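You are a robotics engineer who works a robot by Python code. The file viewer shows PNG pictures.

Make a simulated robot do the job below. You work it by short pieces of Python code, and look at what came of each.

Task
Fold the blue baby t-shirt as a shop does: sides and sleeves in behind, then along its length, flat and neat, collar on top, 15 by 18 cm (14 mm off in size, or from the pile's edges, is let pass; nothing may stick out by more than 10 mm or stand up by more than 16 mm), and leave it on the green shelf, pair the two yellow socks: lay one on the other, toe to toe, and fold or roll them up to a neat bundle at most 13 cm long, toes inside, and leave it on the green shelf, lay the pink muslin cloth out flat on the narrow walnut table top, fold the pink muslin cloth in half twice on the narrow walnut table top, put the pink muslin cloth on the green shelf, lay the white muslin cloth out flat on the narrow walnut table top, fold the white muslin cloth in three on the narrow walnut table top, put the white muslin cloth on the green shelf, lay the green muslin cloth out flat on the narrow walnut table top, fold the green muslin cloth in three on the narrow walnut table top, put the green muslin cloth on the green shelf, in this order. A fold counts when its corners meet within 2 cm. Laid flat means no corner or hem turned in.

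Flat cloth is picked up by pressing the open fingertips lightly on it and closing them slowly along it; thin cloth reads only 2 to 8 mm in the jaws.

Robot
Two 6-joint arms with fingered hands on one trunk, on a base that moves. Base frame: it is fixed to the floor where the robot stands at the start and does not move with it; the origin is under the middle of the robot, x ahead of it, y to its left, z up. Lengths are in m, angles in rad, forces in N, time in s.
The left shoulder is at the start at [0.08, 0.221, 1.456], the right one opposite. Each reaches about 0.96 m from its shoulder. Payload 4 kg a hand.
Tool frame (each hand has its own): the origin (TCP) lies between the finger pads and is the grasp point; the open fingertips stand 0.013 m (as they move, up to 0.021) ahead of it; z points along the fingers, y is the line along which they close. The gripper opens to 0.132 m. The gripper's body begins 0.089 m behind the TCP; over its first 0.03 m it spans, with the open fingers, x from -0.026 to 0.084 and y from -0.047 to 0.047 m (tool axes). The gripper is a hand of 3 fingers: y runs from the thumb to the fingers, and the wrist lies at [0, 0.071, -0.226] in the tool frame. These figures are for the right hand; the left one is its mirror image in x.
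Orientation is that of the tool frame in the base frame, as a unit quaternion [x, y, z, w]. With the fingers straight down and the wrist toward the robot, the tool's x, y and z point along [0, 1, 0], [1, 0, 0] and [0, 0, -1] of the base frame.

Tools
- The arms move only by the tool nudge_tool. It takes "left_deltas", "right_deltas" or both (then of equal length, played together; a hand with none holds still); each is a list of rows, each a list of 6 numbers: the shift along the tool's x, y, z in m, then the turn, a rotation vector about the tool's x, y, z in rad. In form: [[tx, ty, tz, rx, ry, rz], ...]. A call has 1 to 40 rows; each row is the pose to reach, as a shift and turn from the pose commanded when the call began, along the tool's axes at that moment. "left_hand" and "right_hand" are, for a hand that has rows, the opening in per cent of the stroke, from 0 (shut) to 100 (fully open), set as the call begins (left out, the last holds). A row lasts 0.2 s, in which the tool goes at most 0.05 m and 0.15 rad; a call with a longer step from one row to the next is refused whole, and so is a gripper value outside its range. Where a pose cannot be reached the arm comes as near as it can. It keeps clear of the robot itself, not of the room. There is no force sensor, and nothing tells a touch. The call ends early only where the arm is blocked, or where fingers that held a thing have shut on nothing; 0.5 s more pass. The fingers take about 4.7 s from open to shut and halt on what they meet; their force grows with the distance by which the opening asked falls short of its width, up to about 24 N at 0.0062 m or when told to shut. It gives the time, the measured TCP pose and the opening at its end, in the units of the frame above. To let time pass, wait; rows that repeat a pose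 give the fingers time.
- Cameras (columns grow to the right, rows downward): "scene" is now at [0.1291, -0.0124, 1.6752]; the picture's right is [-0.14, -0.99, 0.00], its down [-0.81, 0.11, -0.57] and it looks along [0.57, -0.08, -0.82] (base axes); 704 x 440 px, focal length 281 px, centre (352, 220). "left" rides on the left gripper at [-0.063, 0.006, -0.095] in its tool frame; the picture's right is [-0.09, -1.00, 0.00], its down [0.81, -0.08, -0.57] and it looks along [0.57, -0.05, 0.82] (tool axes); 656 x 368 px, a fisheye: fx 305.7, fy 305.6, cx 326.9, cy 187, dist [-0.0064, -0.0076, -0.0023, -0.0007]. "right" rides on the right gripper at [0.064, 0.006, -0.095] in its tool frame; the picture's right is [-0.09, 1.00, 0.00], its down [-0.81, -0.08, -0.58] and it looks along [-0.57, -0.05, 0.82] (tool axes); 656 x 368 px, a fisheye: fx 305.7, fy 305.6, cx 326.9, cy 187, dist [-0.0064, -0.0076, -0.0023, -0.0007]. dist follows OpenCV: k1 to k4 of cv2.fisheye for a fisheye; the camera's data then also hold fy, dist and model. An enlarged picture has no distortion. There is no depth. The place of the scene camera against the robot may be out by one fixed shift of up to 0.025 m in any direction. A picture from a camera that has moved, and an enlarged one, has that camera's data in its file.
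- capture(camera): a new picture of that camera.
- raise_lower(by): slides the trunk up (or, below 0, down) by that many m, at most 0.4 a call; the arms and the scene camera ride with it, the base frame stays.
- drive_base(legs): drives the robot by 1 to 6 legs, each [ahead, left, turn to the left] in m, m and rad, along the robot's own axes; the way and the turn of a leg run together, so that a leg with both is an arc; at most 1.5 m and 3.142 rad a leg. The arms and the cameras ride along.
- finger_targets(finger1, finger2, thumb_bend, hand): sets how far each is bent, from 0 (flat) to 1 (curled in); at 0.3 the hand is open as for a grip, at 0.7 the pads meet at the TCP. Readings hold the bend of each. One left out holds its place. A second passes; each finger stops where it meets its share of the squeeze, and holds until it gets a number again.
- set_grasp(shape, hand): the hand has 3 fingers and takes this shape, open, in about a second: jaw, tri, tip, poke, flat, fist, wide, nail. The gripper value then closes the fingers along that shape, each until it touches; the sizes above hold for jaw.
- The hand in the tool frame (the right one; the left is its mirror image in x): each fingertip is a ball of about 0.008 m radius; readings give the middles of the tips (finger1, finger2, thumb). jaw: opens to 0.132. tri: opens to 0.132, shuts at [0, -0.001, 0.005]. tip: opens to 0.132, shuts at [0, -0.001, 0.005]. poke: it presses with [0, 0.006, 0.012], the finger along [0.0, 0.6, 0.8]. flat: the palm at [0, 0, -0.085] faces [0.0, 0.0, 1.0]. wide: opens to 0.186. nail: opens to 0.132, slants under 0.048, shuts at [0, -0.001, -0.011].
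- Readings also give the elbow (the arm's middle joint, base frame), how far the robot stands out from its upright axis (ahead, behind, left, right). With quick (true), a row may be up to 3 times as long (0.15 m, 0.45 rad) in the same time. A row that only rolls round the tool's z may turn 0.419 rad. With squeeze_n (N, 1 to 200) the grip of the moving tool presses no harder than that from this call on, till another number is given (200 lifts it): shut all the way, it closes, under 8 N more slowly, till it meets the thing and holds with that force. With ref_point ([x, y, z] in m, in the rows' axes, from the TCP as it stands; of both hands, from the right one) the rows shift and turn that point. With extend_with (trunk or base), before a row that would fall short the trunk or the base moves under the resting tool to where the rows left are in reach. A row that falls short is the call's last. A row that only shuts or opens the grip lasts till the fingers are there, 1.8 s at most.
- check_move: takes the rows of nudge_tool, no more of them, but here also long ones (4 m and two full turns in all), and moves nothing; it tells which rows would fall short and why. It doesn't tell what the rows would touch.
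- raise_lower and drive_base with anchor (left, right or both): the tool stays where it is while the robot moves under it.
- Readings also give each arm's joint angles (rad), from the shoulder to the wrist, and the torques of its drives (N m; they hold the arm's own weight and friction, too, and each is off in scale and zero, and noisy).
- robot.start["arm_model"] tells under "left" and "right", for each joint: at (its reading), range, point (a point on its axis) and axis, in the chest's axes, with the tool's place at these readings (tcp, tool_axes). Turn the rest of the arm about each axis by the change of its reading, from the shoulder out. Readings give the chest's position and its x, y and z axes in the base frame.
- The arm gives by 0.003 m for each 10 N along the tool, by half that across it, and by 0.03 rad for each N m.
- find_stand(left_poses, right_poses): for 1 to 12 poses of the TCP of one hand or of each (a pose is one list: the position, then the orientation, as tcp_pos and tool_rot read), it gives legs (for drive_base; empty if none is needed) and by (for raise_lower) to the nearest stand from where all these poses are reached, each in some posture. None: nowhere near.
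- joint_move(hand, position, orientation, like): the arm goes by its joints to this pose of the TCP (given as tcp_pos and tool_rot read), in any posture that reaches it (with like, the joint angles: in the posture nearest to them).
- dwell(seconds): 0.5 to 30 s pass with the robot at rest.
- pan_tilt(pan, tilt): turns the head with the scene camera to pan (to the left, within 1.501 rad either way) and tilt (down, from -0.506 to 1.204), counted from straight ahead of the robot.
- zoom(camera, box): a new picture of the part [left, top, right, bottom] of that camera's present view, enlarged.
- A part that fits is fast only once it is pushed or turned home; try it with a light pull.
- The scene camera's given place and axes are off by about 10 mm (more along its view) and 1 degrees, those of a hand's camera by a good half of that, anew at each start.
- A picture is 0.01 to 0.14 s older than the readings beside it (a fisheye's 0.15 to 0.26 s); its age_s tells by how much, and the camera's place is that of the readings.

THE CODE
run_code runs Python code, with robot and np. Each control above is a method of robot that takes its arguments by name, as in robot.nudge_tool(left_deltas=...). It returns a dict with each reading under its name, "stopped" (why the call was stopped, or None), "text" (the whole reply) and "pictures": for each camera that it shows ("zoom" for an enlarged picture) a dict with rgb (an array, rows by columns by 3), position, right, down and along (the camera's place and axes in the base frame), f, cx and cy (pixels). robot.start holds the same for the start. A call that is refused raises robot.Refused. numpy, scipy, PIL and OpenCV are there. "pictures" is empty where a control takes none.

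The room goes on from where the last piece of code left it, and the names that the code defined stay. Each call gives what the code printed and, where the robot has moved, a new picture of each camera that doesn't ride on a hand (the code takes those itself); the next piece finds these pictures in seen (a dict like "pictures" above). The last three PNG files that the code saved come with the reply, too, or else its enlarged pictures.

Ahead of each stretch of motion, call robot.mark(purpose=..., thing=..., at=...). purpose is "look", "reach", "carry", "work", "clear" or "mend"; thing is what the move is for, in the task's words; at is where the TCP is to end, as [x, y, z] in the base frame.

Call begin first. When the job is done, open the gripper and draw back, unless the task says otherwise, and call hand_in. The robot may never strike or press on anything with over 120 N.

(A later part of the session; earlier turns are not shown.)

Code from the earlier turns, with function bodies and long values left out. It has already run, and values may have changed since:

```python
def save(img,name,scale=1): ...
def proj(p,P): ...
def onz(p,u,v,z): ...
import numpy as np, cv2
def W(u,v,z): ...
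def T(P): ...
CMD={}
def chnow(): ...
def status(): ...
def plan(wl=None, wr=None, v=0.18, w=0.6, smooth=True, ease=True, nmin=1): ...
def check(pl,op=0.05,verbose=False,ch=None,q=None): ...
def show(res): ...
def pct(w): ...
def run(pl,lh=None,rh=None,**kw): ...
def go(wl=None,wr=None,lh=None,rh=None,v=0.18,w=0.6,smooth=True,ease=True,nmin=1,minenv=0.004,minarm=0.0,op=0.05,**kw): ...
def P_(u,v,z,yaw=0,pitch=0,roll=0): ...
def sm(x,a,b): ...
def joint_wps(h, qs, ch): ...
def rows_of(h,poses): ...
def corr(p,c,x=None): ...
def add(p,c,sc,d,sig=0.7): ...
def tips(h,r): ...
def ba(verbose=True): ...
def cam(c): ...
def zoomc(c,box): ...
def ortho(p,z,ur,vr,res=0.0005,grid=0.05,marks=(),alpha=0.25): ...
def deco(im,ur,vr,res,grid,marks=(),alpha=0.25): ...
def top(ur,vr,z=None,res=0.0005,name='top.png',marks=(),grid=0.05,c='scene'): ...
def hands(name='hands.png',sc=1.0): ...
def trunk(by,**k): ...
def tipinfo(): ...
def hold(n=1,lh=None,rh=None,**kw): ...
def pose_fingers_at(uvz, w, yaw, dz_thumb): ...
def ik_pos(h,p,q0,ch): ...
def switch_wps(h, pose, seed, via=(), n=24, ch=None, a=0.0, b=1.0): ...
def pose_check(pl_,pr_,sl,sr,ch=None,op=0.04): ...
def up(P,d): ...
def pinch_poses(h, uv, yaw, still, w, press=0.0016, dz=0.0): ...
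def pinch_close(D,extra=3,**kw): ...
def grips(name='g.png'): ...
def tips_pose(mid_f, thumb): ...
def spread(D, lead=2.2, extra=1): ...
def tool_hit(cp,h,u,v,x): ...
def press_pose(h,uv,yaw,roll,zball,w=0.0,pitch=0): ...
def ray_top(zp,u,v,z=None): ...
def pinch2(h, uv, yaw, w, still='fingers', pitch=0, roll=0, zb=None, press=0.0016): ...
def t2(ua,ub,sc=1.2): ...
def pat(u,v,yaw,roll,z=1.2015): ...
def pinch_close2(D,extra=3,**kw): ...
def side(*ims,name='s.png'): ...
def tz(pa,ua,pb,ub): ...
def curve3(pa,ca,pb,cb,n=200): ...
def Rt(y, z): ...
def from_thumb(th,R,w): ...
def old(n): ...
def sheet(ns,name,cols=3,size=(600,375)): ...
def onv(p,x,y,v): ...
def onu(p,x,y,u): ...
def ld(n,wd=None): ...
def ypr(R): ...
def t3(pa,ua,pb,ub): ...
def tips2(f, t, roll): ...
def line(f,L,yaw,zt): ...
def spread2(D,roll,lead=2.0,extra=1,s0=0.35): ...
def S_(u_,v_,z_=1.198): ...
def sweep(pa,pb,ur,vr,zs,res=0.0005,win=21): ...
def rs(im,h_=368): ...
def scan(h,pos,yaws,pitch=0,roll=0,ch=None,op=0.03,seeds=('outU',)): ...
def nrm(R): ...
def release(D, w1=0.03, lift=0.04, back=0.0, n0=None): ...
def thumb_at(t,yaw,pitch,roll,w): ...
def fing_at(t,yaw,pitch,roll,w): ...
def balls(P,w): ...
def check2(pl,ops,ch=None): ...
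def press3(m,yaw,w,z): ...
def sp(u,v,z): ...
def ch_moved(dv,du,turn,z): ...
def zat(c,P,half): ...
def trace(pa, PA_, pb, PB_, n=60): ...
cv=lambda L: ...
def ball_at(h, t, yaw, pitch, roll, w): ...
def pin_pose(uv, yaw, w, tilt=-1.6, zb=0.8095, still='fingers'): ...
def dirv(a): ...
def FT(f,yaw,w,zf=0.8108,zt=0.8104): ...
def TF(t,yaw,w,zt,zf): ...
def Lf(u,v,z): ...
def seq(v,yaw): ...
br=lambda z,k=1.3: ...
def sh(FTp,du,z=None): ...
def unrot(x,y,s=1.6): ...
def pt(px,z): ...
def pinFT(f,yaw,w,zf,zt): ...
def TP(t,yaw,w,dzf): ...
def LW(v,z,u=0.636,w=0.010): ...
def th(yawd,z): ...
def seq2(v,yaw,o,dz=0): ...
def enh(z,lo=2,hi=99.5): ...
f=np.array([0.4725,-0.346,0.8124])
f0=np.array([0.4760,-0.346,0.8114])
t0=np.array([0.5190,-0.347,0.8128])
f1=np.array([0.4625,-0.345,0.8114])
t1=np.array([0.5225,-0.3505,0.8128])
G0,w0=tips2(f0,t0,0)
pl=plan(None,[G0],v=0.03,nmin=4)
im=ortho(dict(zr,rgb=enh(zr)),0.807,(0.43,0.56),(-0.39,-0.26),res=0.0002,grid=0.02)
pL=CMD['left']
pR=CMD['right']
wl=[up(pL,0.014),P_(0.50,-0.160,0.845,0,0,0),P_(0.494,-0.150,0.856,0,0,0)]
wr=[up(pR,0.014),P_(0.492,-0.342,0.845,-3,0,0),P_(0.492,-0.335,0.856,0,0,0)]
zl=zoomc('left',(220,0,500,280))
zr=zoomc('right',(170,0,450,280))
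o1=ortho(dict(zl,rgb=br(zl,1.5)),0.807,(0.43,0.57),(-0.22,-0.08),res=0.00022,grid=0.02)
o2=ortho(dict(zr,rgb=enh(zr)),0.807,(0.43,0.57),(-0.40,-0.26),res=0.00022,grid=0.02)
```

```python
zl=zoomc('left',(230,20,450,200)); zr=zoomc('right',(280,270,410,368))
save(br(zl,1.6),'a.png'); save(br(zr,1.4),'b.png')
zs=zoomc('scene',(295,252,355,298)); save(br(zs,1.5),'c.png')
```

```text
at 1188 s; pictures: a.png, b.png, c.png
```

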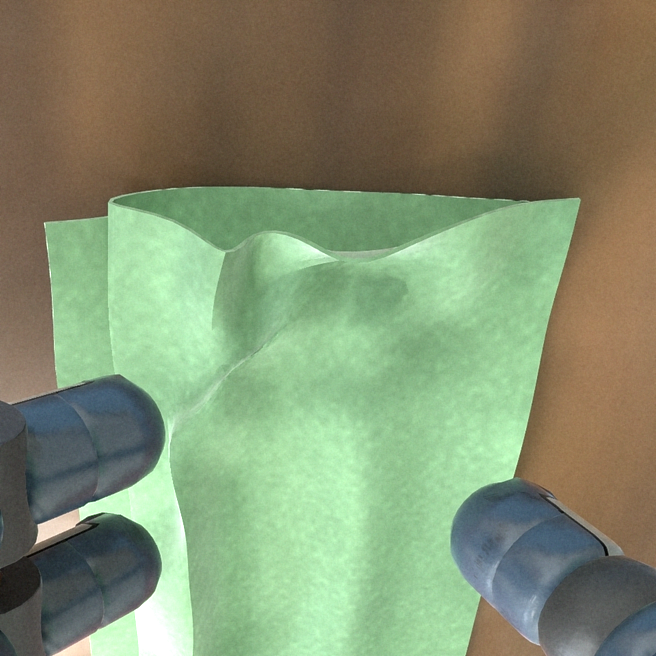

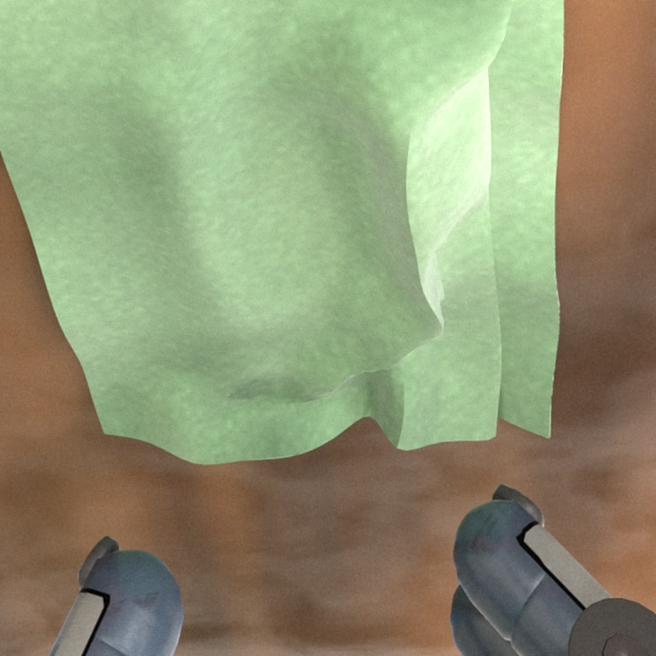

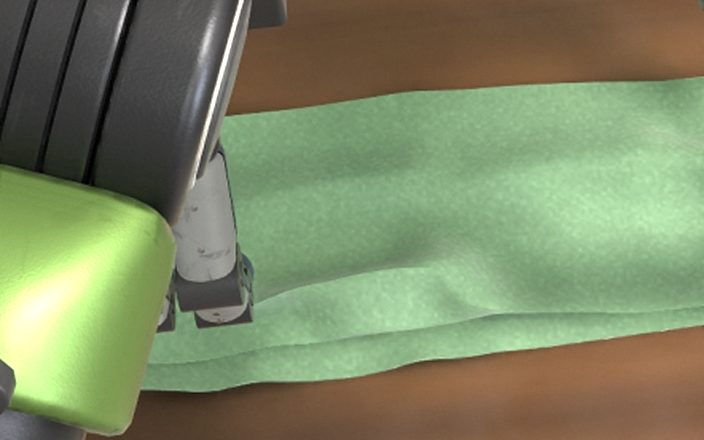

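```python
pts={'near':((46,222),(551,437)),'crest':((110,202),(496,437)),'kink':((228,251),(402,449)),'valley':((270,233),(366,417)),'up':((365,260),(200,463)),'far':((580,198),(105,433)),'ridge':((172,428),(442,328))}
Q={}
for k,(p,q) in pts.items():
    Q[k],e=t3(zl,p,zr,q); print(k,Q[k],e)
ks_=['crest','kink','valley','up','far']; L=[np.linalg.norm(Q[a_]-Q[b_]) for a_,b_ in zip(ks_,ks_[1:])]; print(np.round(L,4),sum(L))
```

```text
near [ 0.4487 -0.1192  0.8159] 0.2
crest [ 0.459  -0.1156  0.8138] 0.3
kink [ 0.4785 -0.1207  0.8176] 0.2
valley [ 0.4852 -0.1188  0.8102] 0.3
up [ 0.51   -0.1207  0.8176] 8.3
far [ 0.5395 -0.1091  0.806 ] 0.5
ridge [ 0.4695 -0.1557  0.8131] 0.3
[0.0205 0.0102 0.026  0.0338] 0.09037736520196171
at 1188 s; pictures: none, as the robot has not moved
```

```python
f0=np.array([0.4680,-0.137,0.8120]); t0=np.array([0.5160,-0.136,0.8108]); f1=np.array([0.4520,-0.137,0.8120]); t1=t0.copy()
G0,w0=tips2(f0,t0,0); print(w0)
robot.mark(purpose='work',thing='green muslin cloth',at=[float(x) for x in G0[0]])
pl=plan([up(G0,0.018),G0],None,v=0.05,nmin=6); r=run(pl,w0,None); tipinfo()
if not r['stopped']:
    r=spread2({'left':(f0,t0,f1,t1)},{'left':0},lead=0.8,extra=3); status(); tipinfo()
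zl=zoomc('left',(200,30,460,260)); zr=zoomc('right',(280,270,410,368))
o1=ortho(dict(zl,rgb=br(zl,1.5)),0.807,(0.43,0.57),(-0.22,-0.08),res=0.00022,grid=0.02)
side(br(zl,1.5),o1,name='s.png'); save(br(zr,1.4),'b.png')
```

```text
0.03102540994098856
left tips uvz [[0.4667, -0.1254, 0.8131], [0.4676, -0.149, 0.8129], [0.5164, -0.1358, 0.8117]] bend [0.61, 0.6, 0.6] tq [1.05, 8.12, -0.3, 8.65, -0.21, 0.52, -0.06]
right tips uvz [[0.4626, -0.3465, 0.8512], [0.4633, -0.3223, 0.8498], [0.5233, -0.335, 0.8525]] bend [0.57, 0.57, 0.57] tq [-0.53, 9.88, -0.28, 8.76, -0.25, 0.43, -0.13]
left uvz [ 0.4837 -0.137   0.8162] err mm [ 0.1 -0.5  0.3] rot err 0.004 w 0.0306 q [-0.33 -0.06  1.81 -0.23 -1.12 -2.76]
right uvz [ 0.492  -0.3346  0.856 ] err mm [0.  0.4 0. ] rot err 0.003 w 0.0421 q [-0.37 -0.04  1.89 -0.26 -1.2  -2.75]
clock 1191.8 chest z 1.4004 stopped None
left tips uvz [[0.4637, -0.1248, 0.8124], [0.4641, -0.1492, 0.8128], [0.5074, -0.1367, 0.8123]] bend [0.63, 0.63, 0.6] tq [0.9, 8.75, -0.23, 8.82, -0.21, 0.5, -0.08]
right tips uvz [[0.4626, -0.3465, 0.8512], [0.4633, -0.3223, 0.8498], [0.5233, -0.335, 0.8525]] bend [0.57, 0.57, 0.57] tq [-0.65, 10.19, -0.62, 8.98, -0.32, 0.49, -0.16]
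at 1192 s; pictures: scene, s.png, b.png
```

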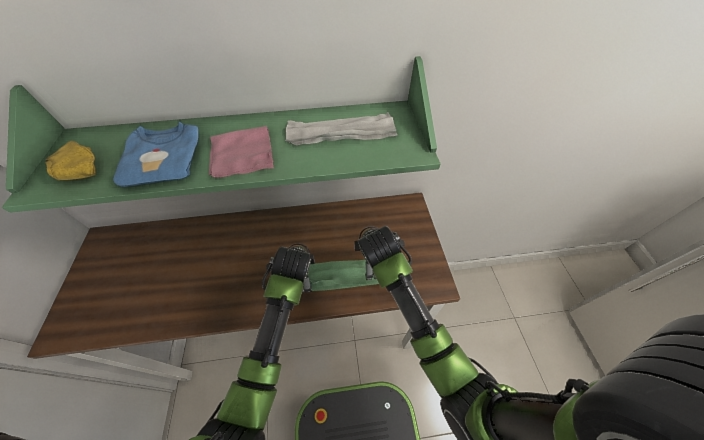

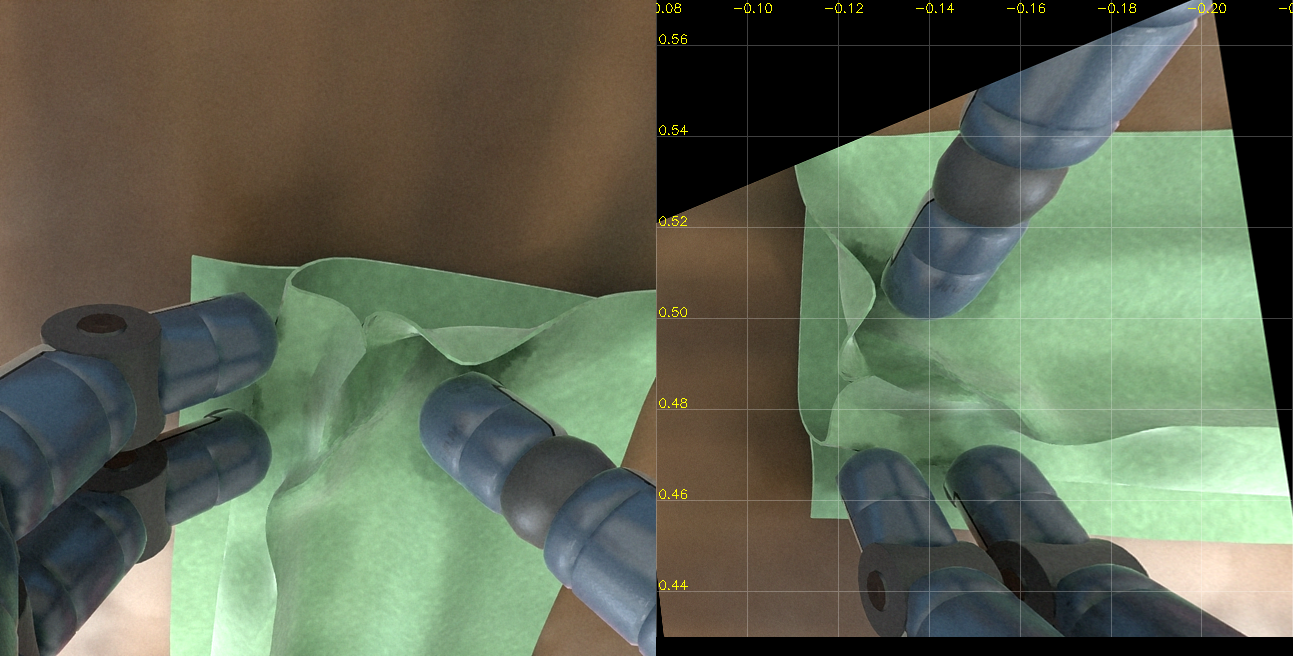

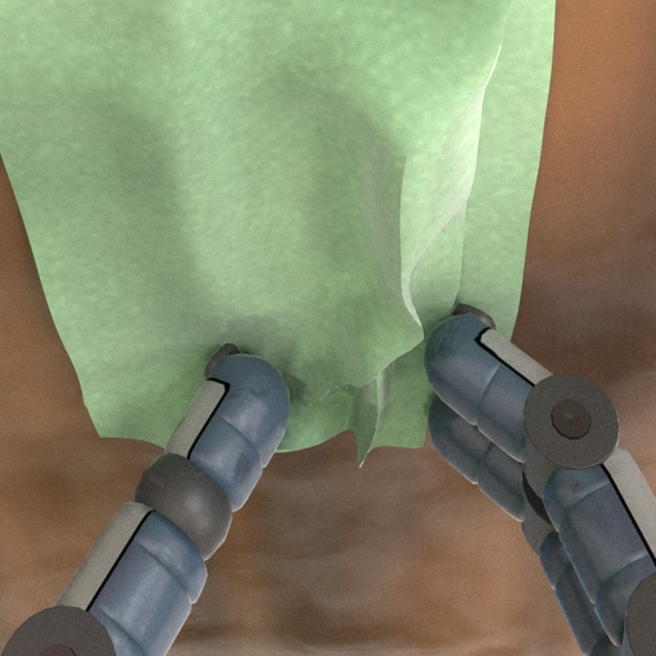

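```python
robot.mark(purpose='mend',thing='green muslin cloth',at=[float(x) for x in W(0.497,-0.137,0.838)])
pL=CMD['left']
r=go([up(pL,0.012),(up(pL,0.022)[0]+W(0.013,0,0),pL[1])],None,v=0.04); status(); tipinfo()
zl=zoomc('left',(200,20,480,260)); zr=zoomc('right',(280,270,410,368))
o1=ortho(dict(zl,rgb=br(zl,1.5)),0.807,(0.43,0.57),(-0.22,-0.08),res=0.00022,grid=0.02)
side(br(zl,1.5),o1,name='s.png'); save(br(zr,1.4),'b.png')
```

```text
left uvz [ 0.497  -0.1369  0.8386] err mm [ 0.3 -0.4  0.7] rot err 0.006 w 0.0464 q [-0.32 -0.02  1.83 -0.22 -1.18 -2.79]
right uvz [ 0.492  -0.3346  0.856 ] err mm [0.  0.4 0. ] rot err 0.003 w 0.0421 q [-0.37 -0.04  1.89 -0.26 -1.2  -2.75]
clock 1193.6 chest z 1.4004 stopped None
left tips uvz [[0.4658, -0.1248, 0.8345], [0.4658, -0.1491, 0.8344], [0.529, -0.1361, 0.8345]] bend [0.56, 0.56, 0.56] tq [0.28, 9.35, -0.15, 8.62, -0.3, 0.42, -0.05]
right tips uvz [[0.4626, -0.3465, 0.8512], [0.4633, -0.3223, 0.8498], [0.5233, -0.335, 0.8525]] bend [0.57, 0.57, 0.57] tq [-1.29, 9.02, 0.04, 9.32, -0.31, 0.46, -0.16]
at 1194 s; pictures: scene, s.png, b.png
```

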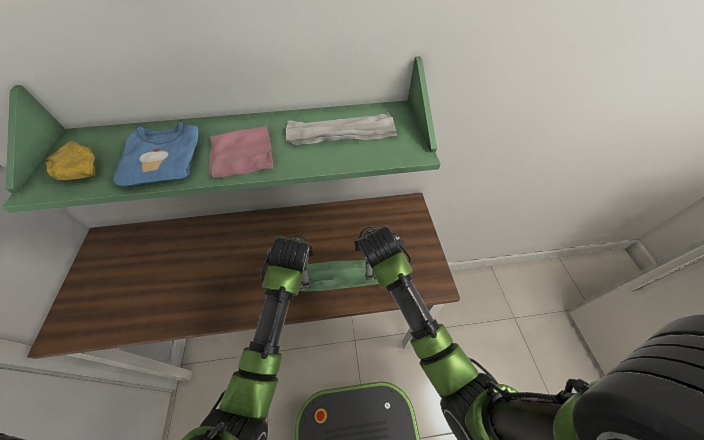

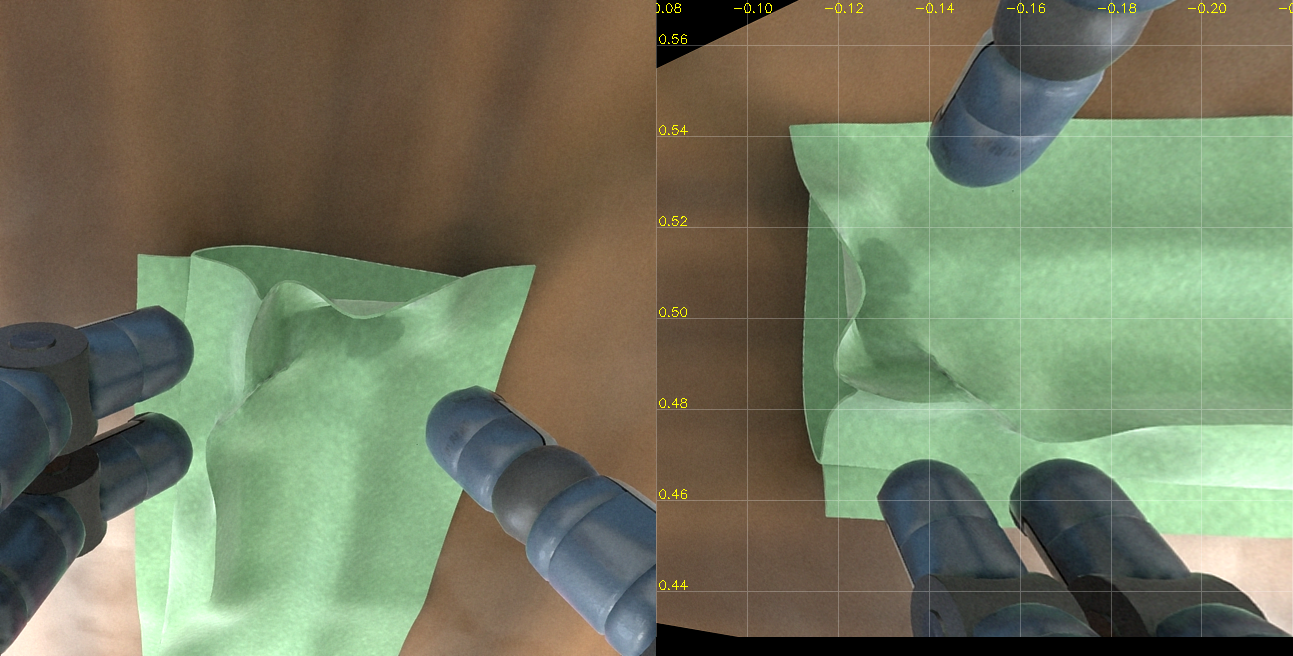

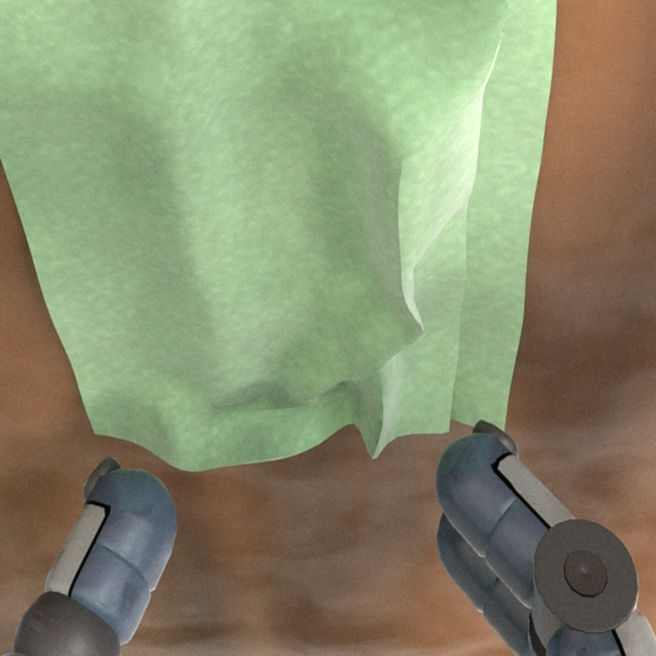

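```python
f0=np.array([0.4765,-0.134,0.8124]); t0=np.array([0.5225,-0.134,0.8120]); f1=np.array([0.4575,-0.134,0.8124]); t1=t0.copy()
G0,w0=tips2(f0,t0,0); print(w0)
pl=plan([up(G0,0.013)],None,v=0.03,nmin=4); r=run(pl,w0,None); status(); tipinfo()
pl=plan([G0],None,v=0.03,nmin=4); r=run(pl); tipinfo()
zl=zoomc('left',(200,30,480,260))
o1=ortho(dict(zl,rgb=br(zl,1.5)),0.807,(0.43,0.57),(-0.22,-0.08),res=0.00022,grid=0.02)
side(br(zl,1.5),o1,name='s.png')
```

```text
0.0290017390975602
left uvz [ 0.4991 -0.1343  0.8305] err mm [-0.  -0.3  0.8] rot err 0.004 w 0.0293 q [-0.3  -0.03  1.81 -0.21 -1.14 -2.81]
right uvz [ 0.492  -0.3346  0.856 ] err mm [0.  0.4 0. ] rot err 0.003 w 0.0421 q [-0.37 -0.04  1.89 -0.26 -1.2  -2.75]
clock 1194.7 chest z 1.4004 stopped None
left tips uvz [[0.4771, -0.122, 0.8256], [0.4768, -0.1465, 0.8262], [0.5218, -0.1342, 0.8256]] bend [0.62, 0.61, 0.61] tq [1.25, 9.42, -0.38, 8.6, -0.14, 0.6, -0.13]
right tips uvz [[0.4626, -0.3465, 0.8512], [0.4633, -0.3223, 0.8498], [0.5233, -0.335, 0.8525]] bend [0.57, 0.57, 0.57] tq [-1.42, 9.99, -0.07, 8.57, -0.36, 0.45, -0.11]
left tips uvz [[0.477, -0.1214, 0.8131], [0.4767, -0.1459, 0.8137], [0.5226, -0.1331, 0.8129]] bend [0.62, 0.61, 0.61] tq [1.02, 8.36, -0.21, 8.71, -0.2, 0.6, -0.06]
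right tips uvz [[0.4626, -0.3465, 0.8512], [0.4633, -0.3223, 0.8498], [0.5233, -0.335, 0.8525]] bend [0.57, 0.57, 0.57] tq [-1.01, 9.78, -0.22, 8.67, -0.28, 0.5, -0.11]
at 1196 s; pictures: scene, s.png
```

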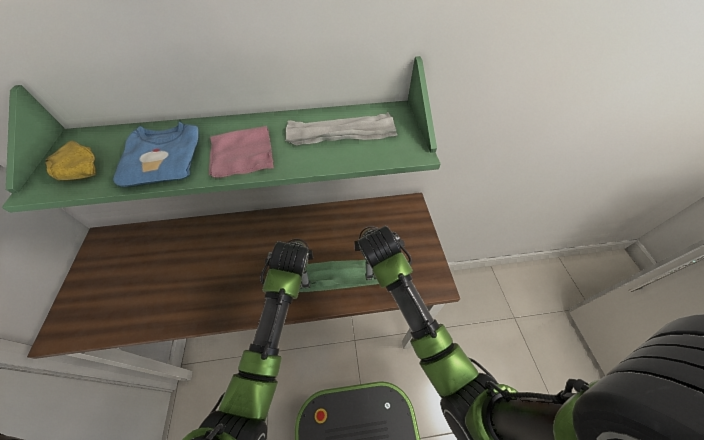

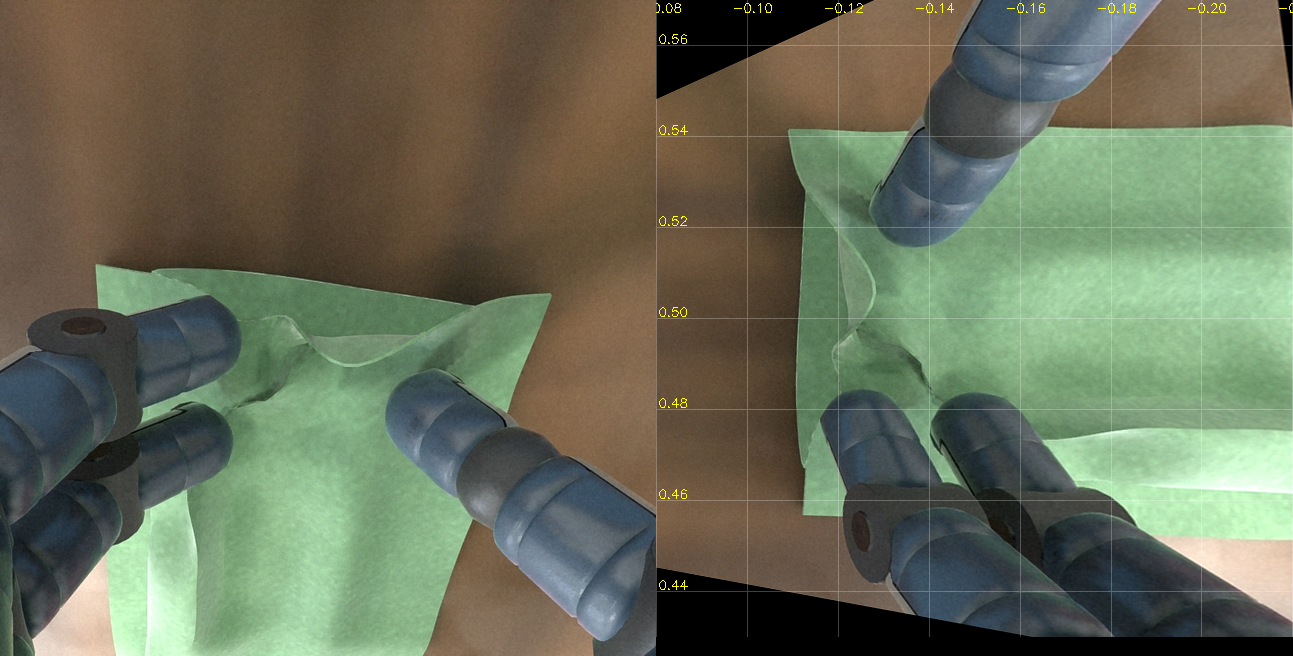

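```python
r=spread2({'left':(f0,t0,f1,t1)},{'left':0},lead=0.5,extra=2); status(); tipinfo()
zl=zoomc('left',(190,30,490,270)); zr=zoomc('right',(280,270,410,368))
o1=ortho(dict(zl,rgb=br(zl,1.5)),0.807,(0.43,0.57),(-0.22,-0.08),res=0.00022,grid=0.02)
side(br(zl,1.5),o1,name='s.png'); save(br(zr,1.4),'b.png')
```

```text
left uvz [ 0.4898 -0.1339  0.8169] err mm [0.2 0.1 0.2] rot err 0.003 w 0.048 q [-0.31 -0.06  1.8  -0.22 -1.09 -2.79]
right uvz [ 0.492  -0.3346  0.856 ] err mm [0.  0.4 0. ] rot err 0.003 w 0.0421 q [-0.37 -0.04  1.89 -0.26 -1.2  -2.75]
clock 1197.2 chest z 1.4004 stopped None
left tips uvz [[0.4573, -0.1222, 0.8124], [0.4575, -0.1461, 0.8127], [0.5228, -0.1335, 0.8125]] bend [0.56, 0.56, 0.55] tq [0.73, 7.8, -0.3, 9.03, -0.19, 0.43, -0.08]
right tips uvz [[0.4626, -0.3465, 0.8512], [0.4633, -0.3223, 0.8498], [0.5233, -0.335, 0.8525]] bend [0.57, 0.57, 0.57] tq [-0.68, 9.81, -0.35, 8.73, -0.32, 0.46, -0.13]
at 1197 s; pictures: scene, s.png, b.png
```

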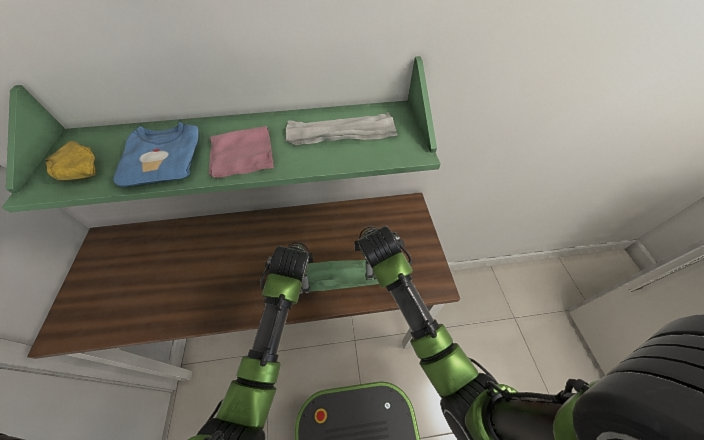

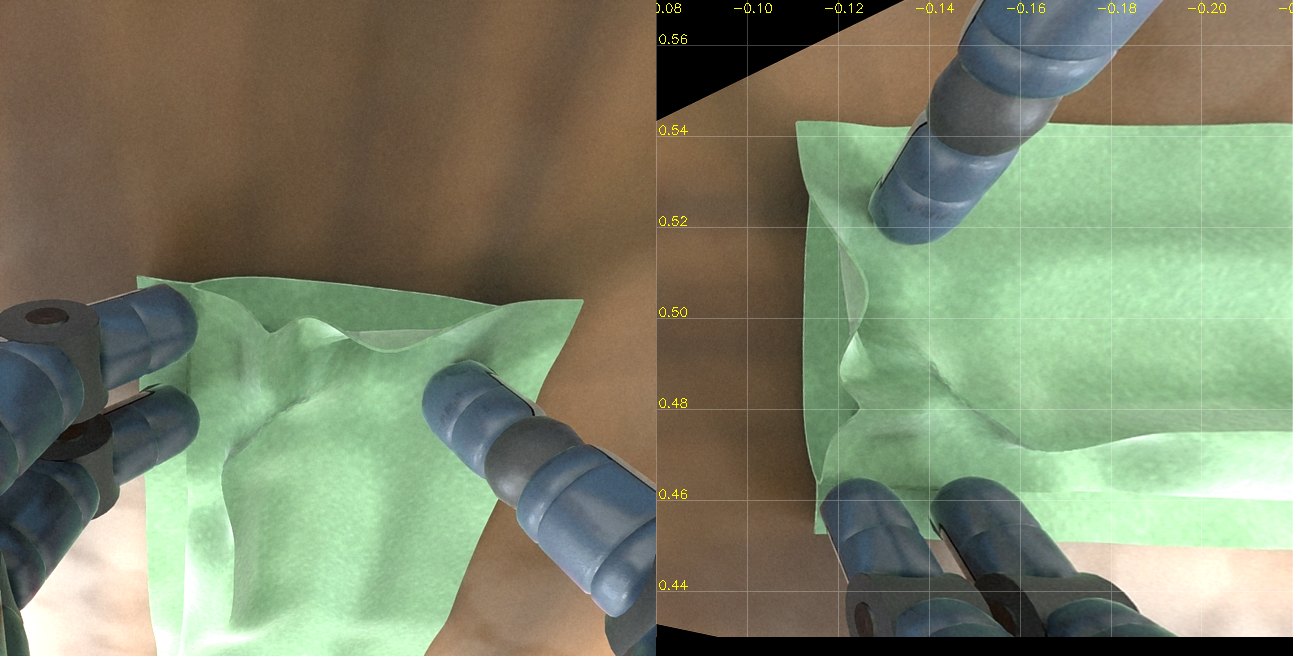

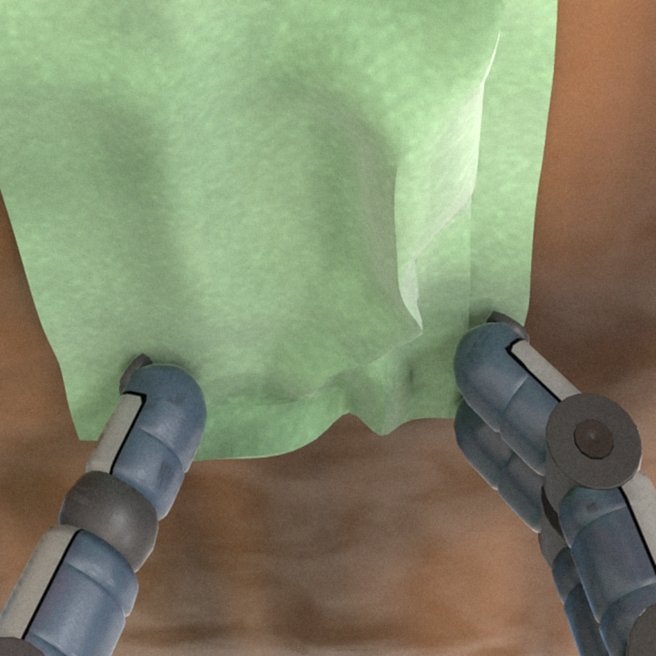

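```python
def curve3(pa,A,pb,B,z0=0.802,z1=0.835):
    B=np.array(B,float); out=[]
    for p in A:
        best=None
        for zz in np.arange(z0,z1,0.0002):
            P=onz(pa,p[0],p[1],zz); q=proj(pb,P)
            d=min(np.linalg.norm(q-(B[i]+(B[i+1]-B[i])*np.clip((q-B[i])@(B[i+1]-B[i])/((B[i+1]-B[i])@(B[i+1]-B[i])),0,1))) for i in range(len(B)-1))
            if best is None or d<best[0]: best=(d,T(P))
        out.append(np.r_[best[1],best[0]])
    return np.array(out)
A_=[(193,287),(215,291),(240,303),(258,320),(270,333),(285,324),(303,318),(322,323),(345,335),(365,346),(388,351),(412,347),(440,335),(470,318),(500,307),(540,301),(583,300)]
B_=[(475,418),(455,418),(425,418),(400,425),(383,436),(367,425),(350,413),(335,422),(315,440),(290,452),(250,457),(200,459),(150,452),(110,441),(80,440)]
C=curve3(zl,A_,zr,B_); s=np.r_[0,np.cumsum(np.linalg.norm(np.diff(C[:,:3],axis=0),axis=1))]
print(np.round(np.c_[C,s[-1]-s],4))
print('near',np.round(T(onz(zl,137,276,0.8045)),4))
```

```text
[[ 0.4643 -0.115   0.8096  0.3259  0.0877]
 [ 0.4687 -0.1154  0.8096  0.3595  0.0834]
 [ 0.4738 -0.1171  0.8104  0.2031  0.0779]
 [ 0.4777 -0.1195  0.8124  0.2062  0.0729]
 [ 0.4803 -0.1211  0.8144  0.0702  0.0692]
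 [ 0.4831 -0.1193  0.8134  0.489   0.0658]
 [ 0.4867 -0.1191  0.8104  0.0901  0.0611]
 [ 0.4906 -0.1195  0.811   0.1507  0.0571]
 [ 0.4952 -0.1199  0.8146  0.4569  0.0513]
 [ 0.4991 -0.1208  0.8168  0.0036  0.0467]
 [ 0.5036 -0.121   0.8176  0.1066  0.0421]
 [ 0.5082 -0.1198  0.8174  0.1549  0.0374]
 [ 0.5133 -0.1172  0.8162  0.1263  0.0316]
 [ 0.5187 -0.1138  0.8146  0.2211  0.025 ]
 [ 0.5245 -0.1118  0.8126  0.4435  0.0185]
 [ 0.5329 -0.1106  0.8104  0.3485  0.0098]
 [ 0.5424 -0.1104  0.8082  0.2774  0.    ]]
near [ 0.4519 -0.1159  0.8045]
at 1197 s; pictures: none, as the robot has not moved
```

```python
vl,vr=-0.160,-0.330
PL=pin_pose((0.4670,vl),0,0.048,tilt=-1.2,zb=0.8114); PR=pin_pose((0.4630,vr),0,0.042,tilt=-1.2,zb=0.8114)
robot.mark(purpose='reach',thing='green muslin cloth',at=[float(x) for x in PL[1][0]])
pL=CMD['left']
r=go([up(pL,0.016),up(PL[0],0.030)],[(CMD['right'][0]*0.5+up(PR[0],0.03)[0]*0.5,PR[0][1]),up(PR[0],0.030)],v=0.06); robot.dwell(seconds=1.0); status(); tipinfo()
zl=zoomc('left',(220,0,500,280)); zr=zoomc('right',(170,0,450,280))
o1=ortho(dict(zl,rgb=br(zl,1.5)),0.807,(0.43,0.57),(-0.22,-0.08),res=0.00022,grid=0.02,marks=[x[:2] for x in balls(PL[0],0.048)]); o2=ortho(dict(zr,rgb=enh(zr)),0.807,(0.43,0.57),(-0.40,-0.26),res=0.00022,grid=0.02,marks=[x[:2] for x in balls(PR[0],0.042)])
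side(o1,o2,name='s.png')
```

```text
left uvz [ 0.4992 -0.1598  0.8461] err mm [-0.4  0.2  0.4] rot err 0.004 w 0.048 q [-0.37 -0.    1.83 -0.25 -1.19 -2.75]
right uvz [ 0.4923 -0.3299  0.8459] err mm [-0.3  0.1  0.1] rot err 0.004 w 0.0421 q [-0.37 -0.03  1.85 -0.25 -1.19 -2.74]
clock 1198.9 chest z 1.4004 stopped None
left tips uvz [[0.4667, -0.1481, 0.8417], [0.4669, -0.172, 0.8419], [0.5322, -0.1594, 0.8417]] bend [0.56, 0.56, 0.55] tq [0.43, 9.95, -0.22, 8.61, -0.16, 0.54, -0.09]
right tips uvz [[0.4628, -0.3418, 0.8417], [0.4634, -0.3176, 0.8403], [0.5235, -0.3303, 0.8418]] bend [0.57, 0.57, 0.57] tq [-1.08, 9.62, 0.11, 8.91, -0.21, 0.42, -0.12]
at 1200 s; pictures: scene, s.png
```

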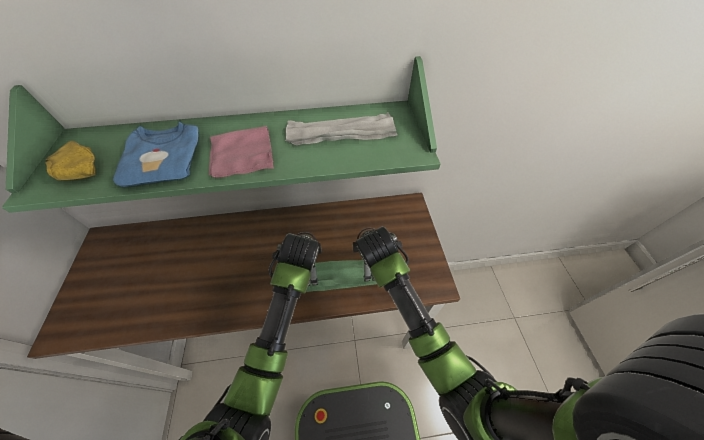

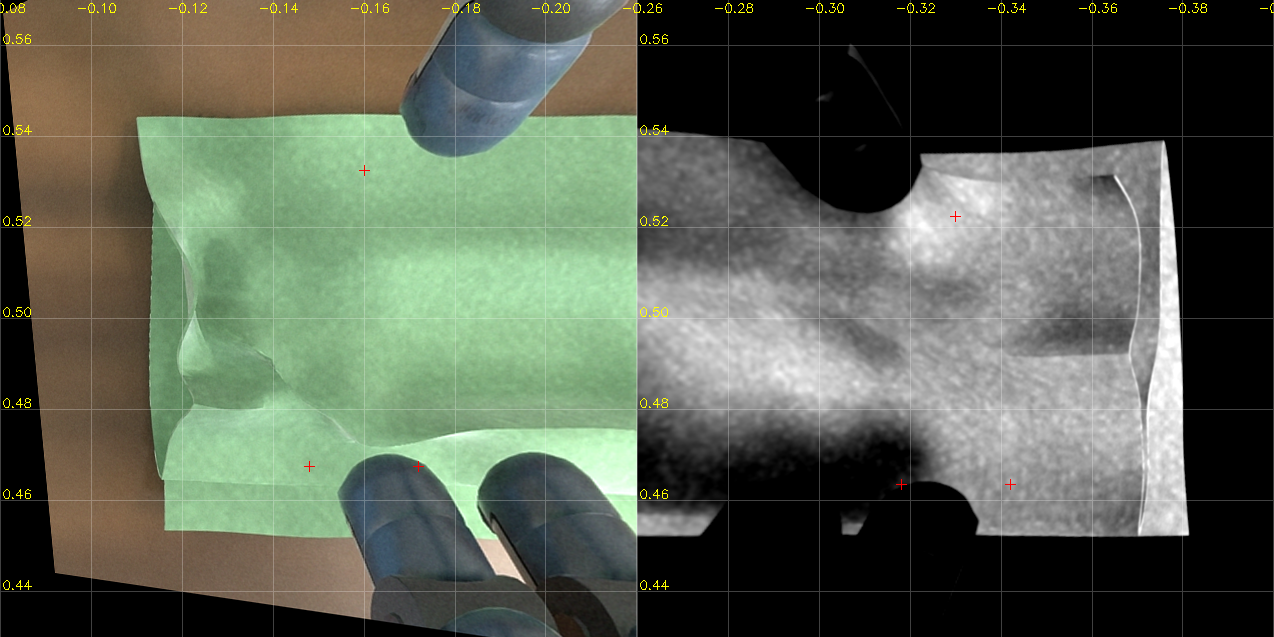

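```python
PL=pin_pose((0.4695,vl),0,0.048,tilt=-0.9,zb=0.8114); PR=pin_pose((0.4630,vr),0,0.042,tilt=-0.9,zb=0.8115)
pl=plan([up(PL[0],0.010),PL[0]],[up(PR[0],0.010),PR[0]],v=0.05); run(pl); tipinfo()
pinch_close({'left':PL,'right':PR},extra=3); status(); tipinfo()
a,b=hands('h0.png',sc=1.2)
grips()
```

```text
left tips uvz [[0.4694, -0.1483, 0.8123], [0.4695, -0.1722, 0.8126], [0.5349, -0.1596, 0.813]] bend [0.56, 0.56, 0.55] tq [0.6, 8.94, -0.26, 8.66, -0.3, 0.58, -0.06]
right tips uvz [[0.463, -0.3413, 0.8132], [0.4637, -0.3171, 0.8118], [0.5238, -0.3298, 0.8133]] bend [0.57, 0.57, 0.57] tq [-1.02, 8.37, -0.34, 8.42, -0.25, 0.29, -0.1]
left uvz [ 0.4756 -0.1599  0.8174] err mm [0.  0.1 1.1] rot err 0.006 w 0.0 q [-0.4  -0.08  1.82 -0.27 -1.11 -2.7 ]
right uvz [ 0.4694 -0.3295  0.818 ] err mm [0.3 0.5 1.6] rot err 0.005 w 0.0 q [-0.4  -0.09  1.83 -0.28 -1.12 -2.7 ]
clock 1204.5 chest z 1.4004 stopped None
left tips uvz [[0.4706, -0.1479, 0.8121], [0.4707, -0.1722, 0.8128], [0.4816, -0.1592, 0.8134]] bend [0.71, 0.71, 0.7] tq [1.0, 7.28, -0.26, 8.21, -0.36, 0.43, -0.14]
right tips uvz [[0.4633, -0.3414, 0.8119], [0.4643, -0.3168, 0.8112], [0.482, -0.3297, 0.8135]] bend [0.71, 0.71, 0.69] tq [-1.26, 6.99, 0.3, 7.62, -0.2, 0.13, -0.19]
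at 1205 s; pictures: scene, h0.png, g.png
```

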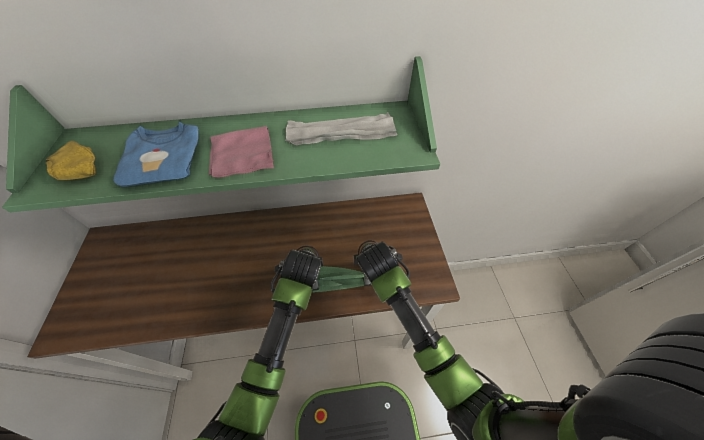

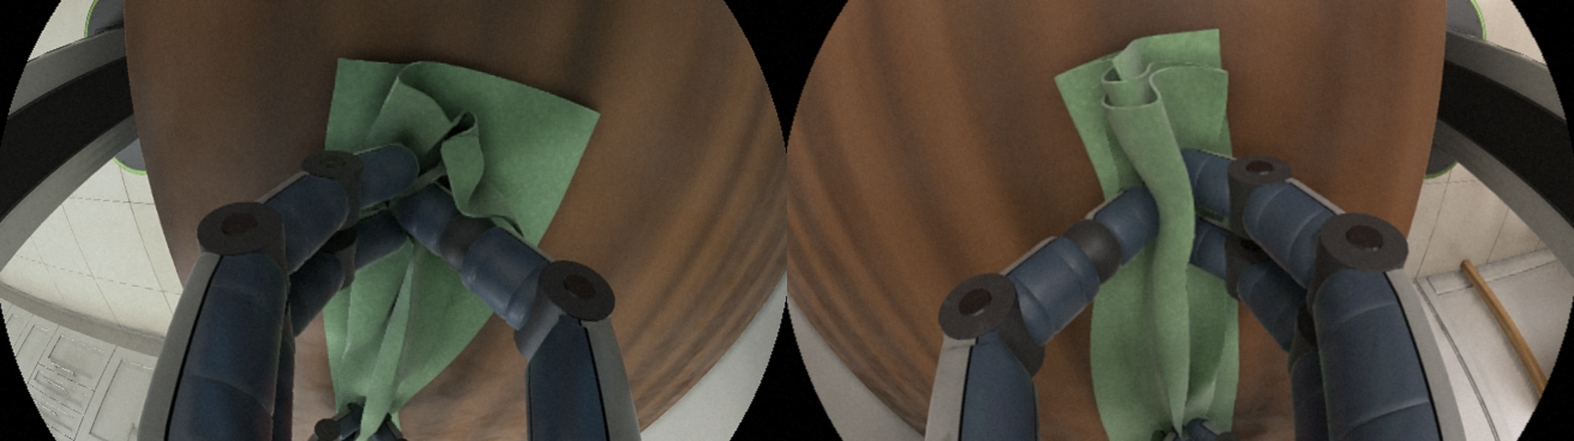

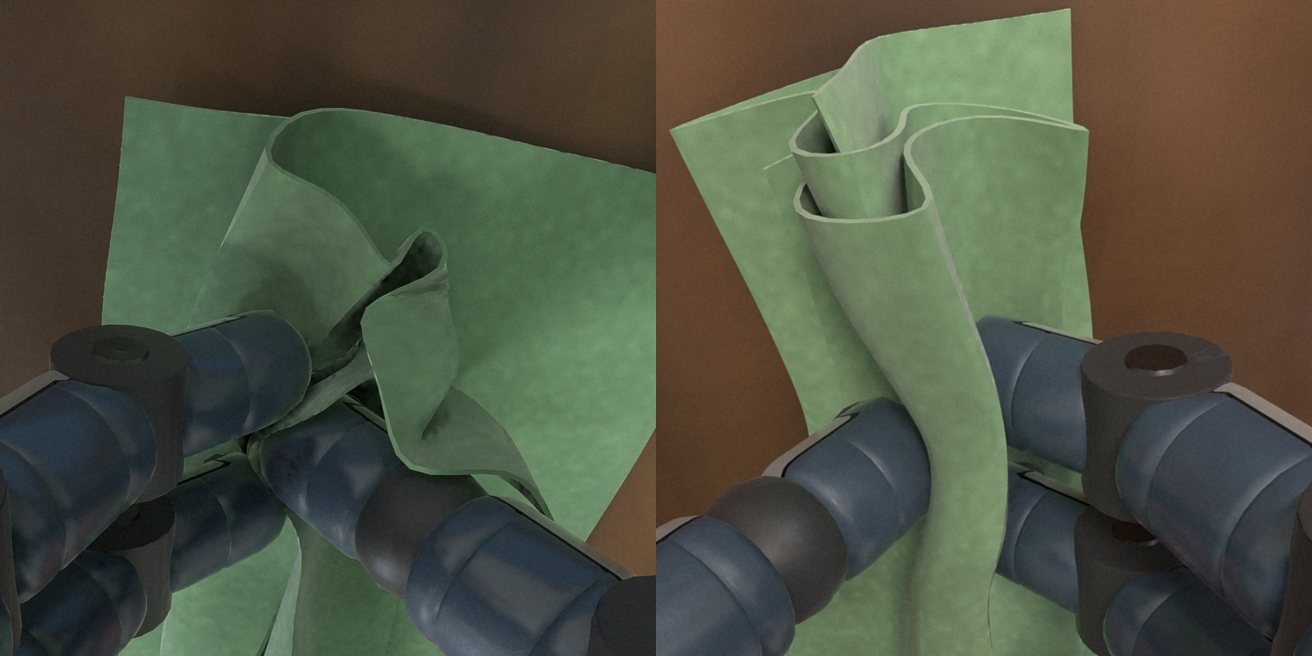

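```python
zl=zoomc('left',(250,20,520,260))
o1=ortho(dict(zl,rgb=br(zl,1.6)),0.806,(0.43,0.57),(-0.22,-0.08),res=0.00022,grid=0.02)
side(br(zl,1.6),o1,name='s.png')
top((0.40,0.62),(-0.44,-0.04),res=0.0004)
```

```text
at 1205 s; pictures: s.png, top.png
```

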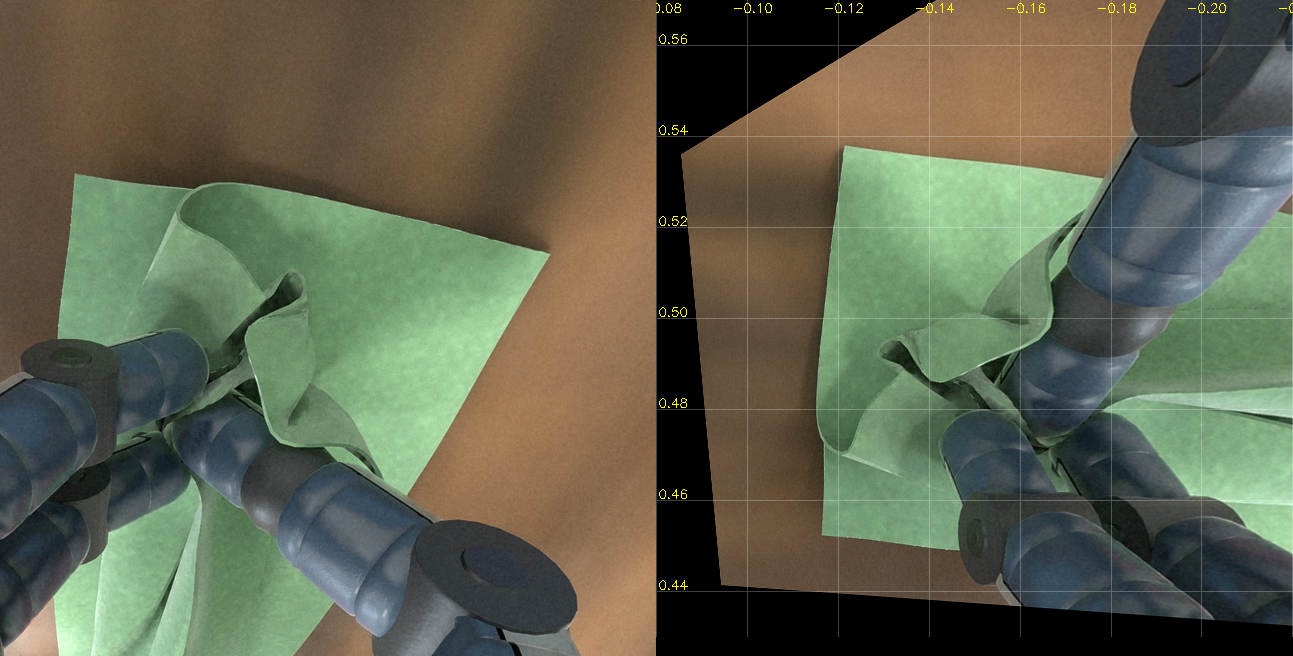

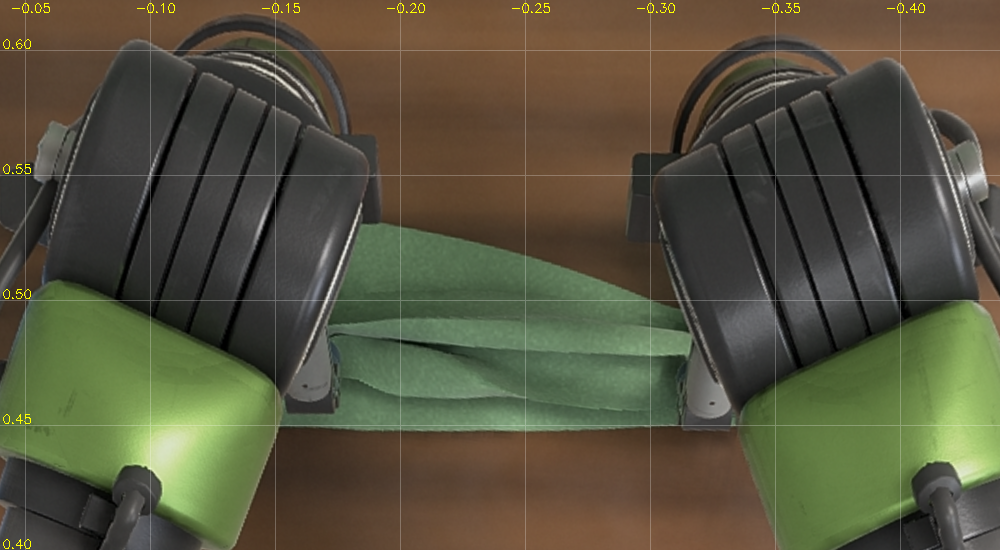

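```python
f=np.array([0.4695,-0.160])
robot.mark(purpose='mend',thing='green muslin cloth',at=[float(x) for x in W(0.502,-0.159,0.817)])
r=spread2({'left':FT(f,0,0.0,0.8110,0.8120)+FT(f,1,0.026,0.8110,0.8120)},{'left':0},lead=0.8,extra=1); status(); tipinfo()
zl=zoomc('left',(230,20,520,270))
o1=ortho(dict(zl,rgb=br(zl,1.6)),0.806,(0.43,0.57),(-0.22,-0.08),res=0.00022,grid=0.02)
side(br(zl,1.6),o1,name='s.png')
```

```text
left uvz [ 0.4907 -0.1598  0.8163] err mm [ 0.2 -0.1  0.3] rot err 0.006 w 0.0269 q [-0.39 -0.04  1.78 -0.28 -1.09 -2.7 ]
right uvz [ 0.4694 -0.3295  0.818 ] err mm [0.3 0.5 1.6] rot err 0.005 w 0.0 q [-0.4  -0.09  1.83 -0.28 -1.12 -2.7 ]
clock 1206.0 chest z 1.4004 stopped None
left tips uvz [[0.4689, -0.1483, 0.8101], [0.4695, -0.1725, 0.8116], [0.5134, -0.1596, 0.8125]] bend [0.62, 0.62, 0.62] tq [0.45, 9.08, -0.24, 8.61, -0.32, 0.51, -0.05]
right tips uvz [[0.4633, -0.3414, 0.8119], [0.4643, -0.3168, 0.8112], [0.482, -0.3297, 0.8135]] bend [0.71, 0.71, 0.69] tq [-1.26, 7.48, 0.03, 7.48, -0.19, 0.12, -0.1]
at 1206 s; pictures: scene, s.png
```

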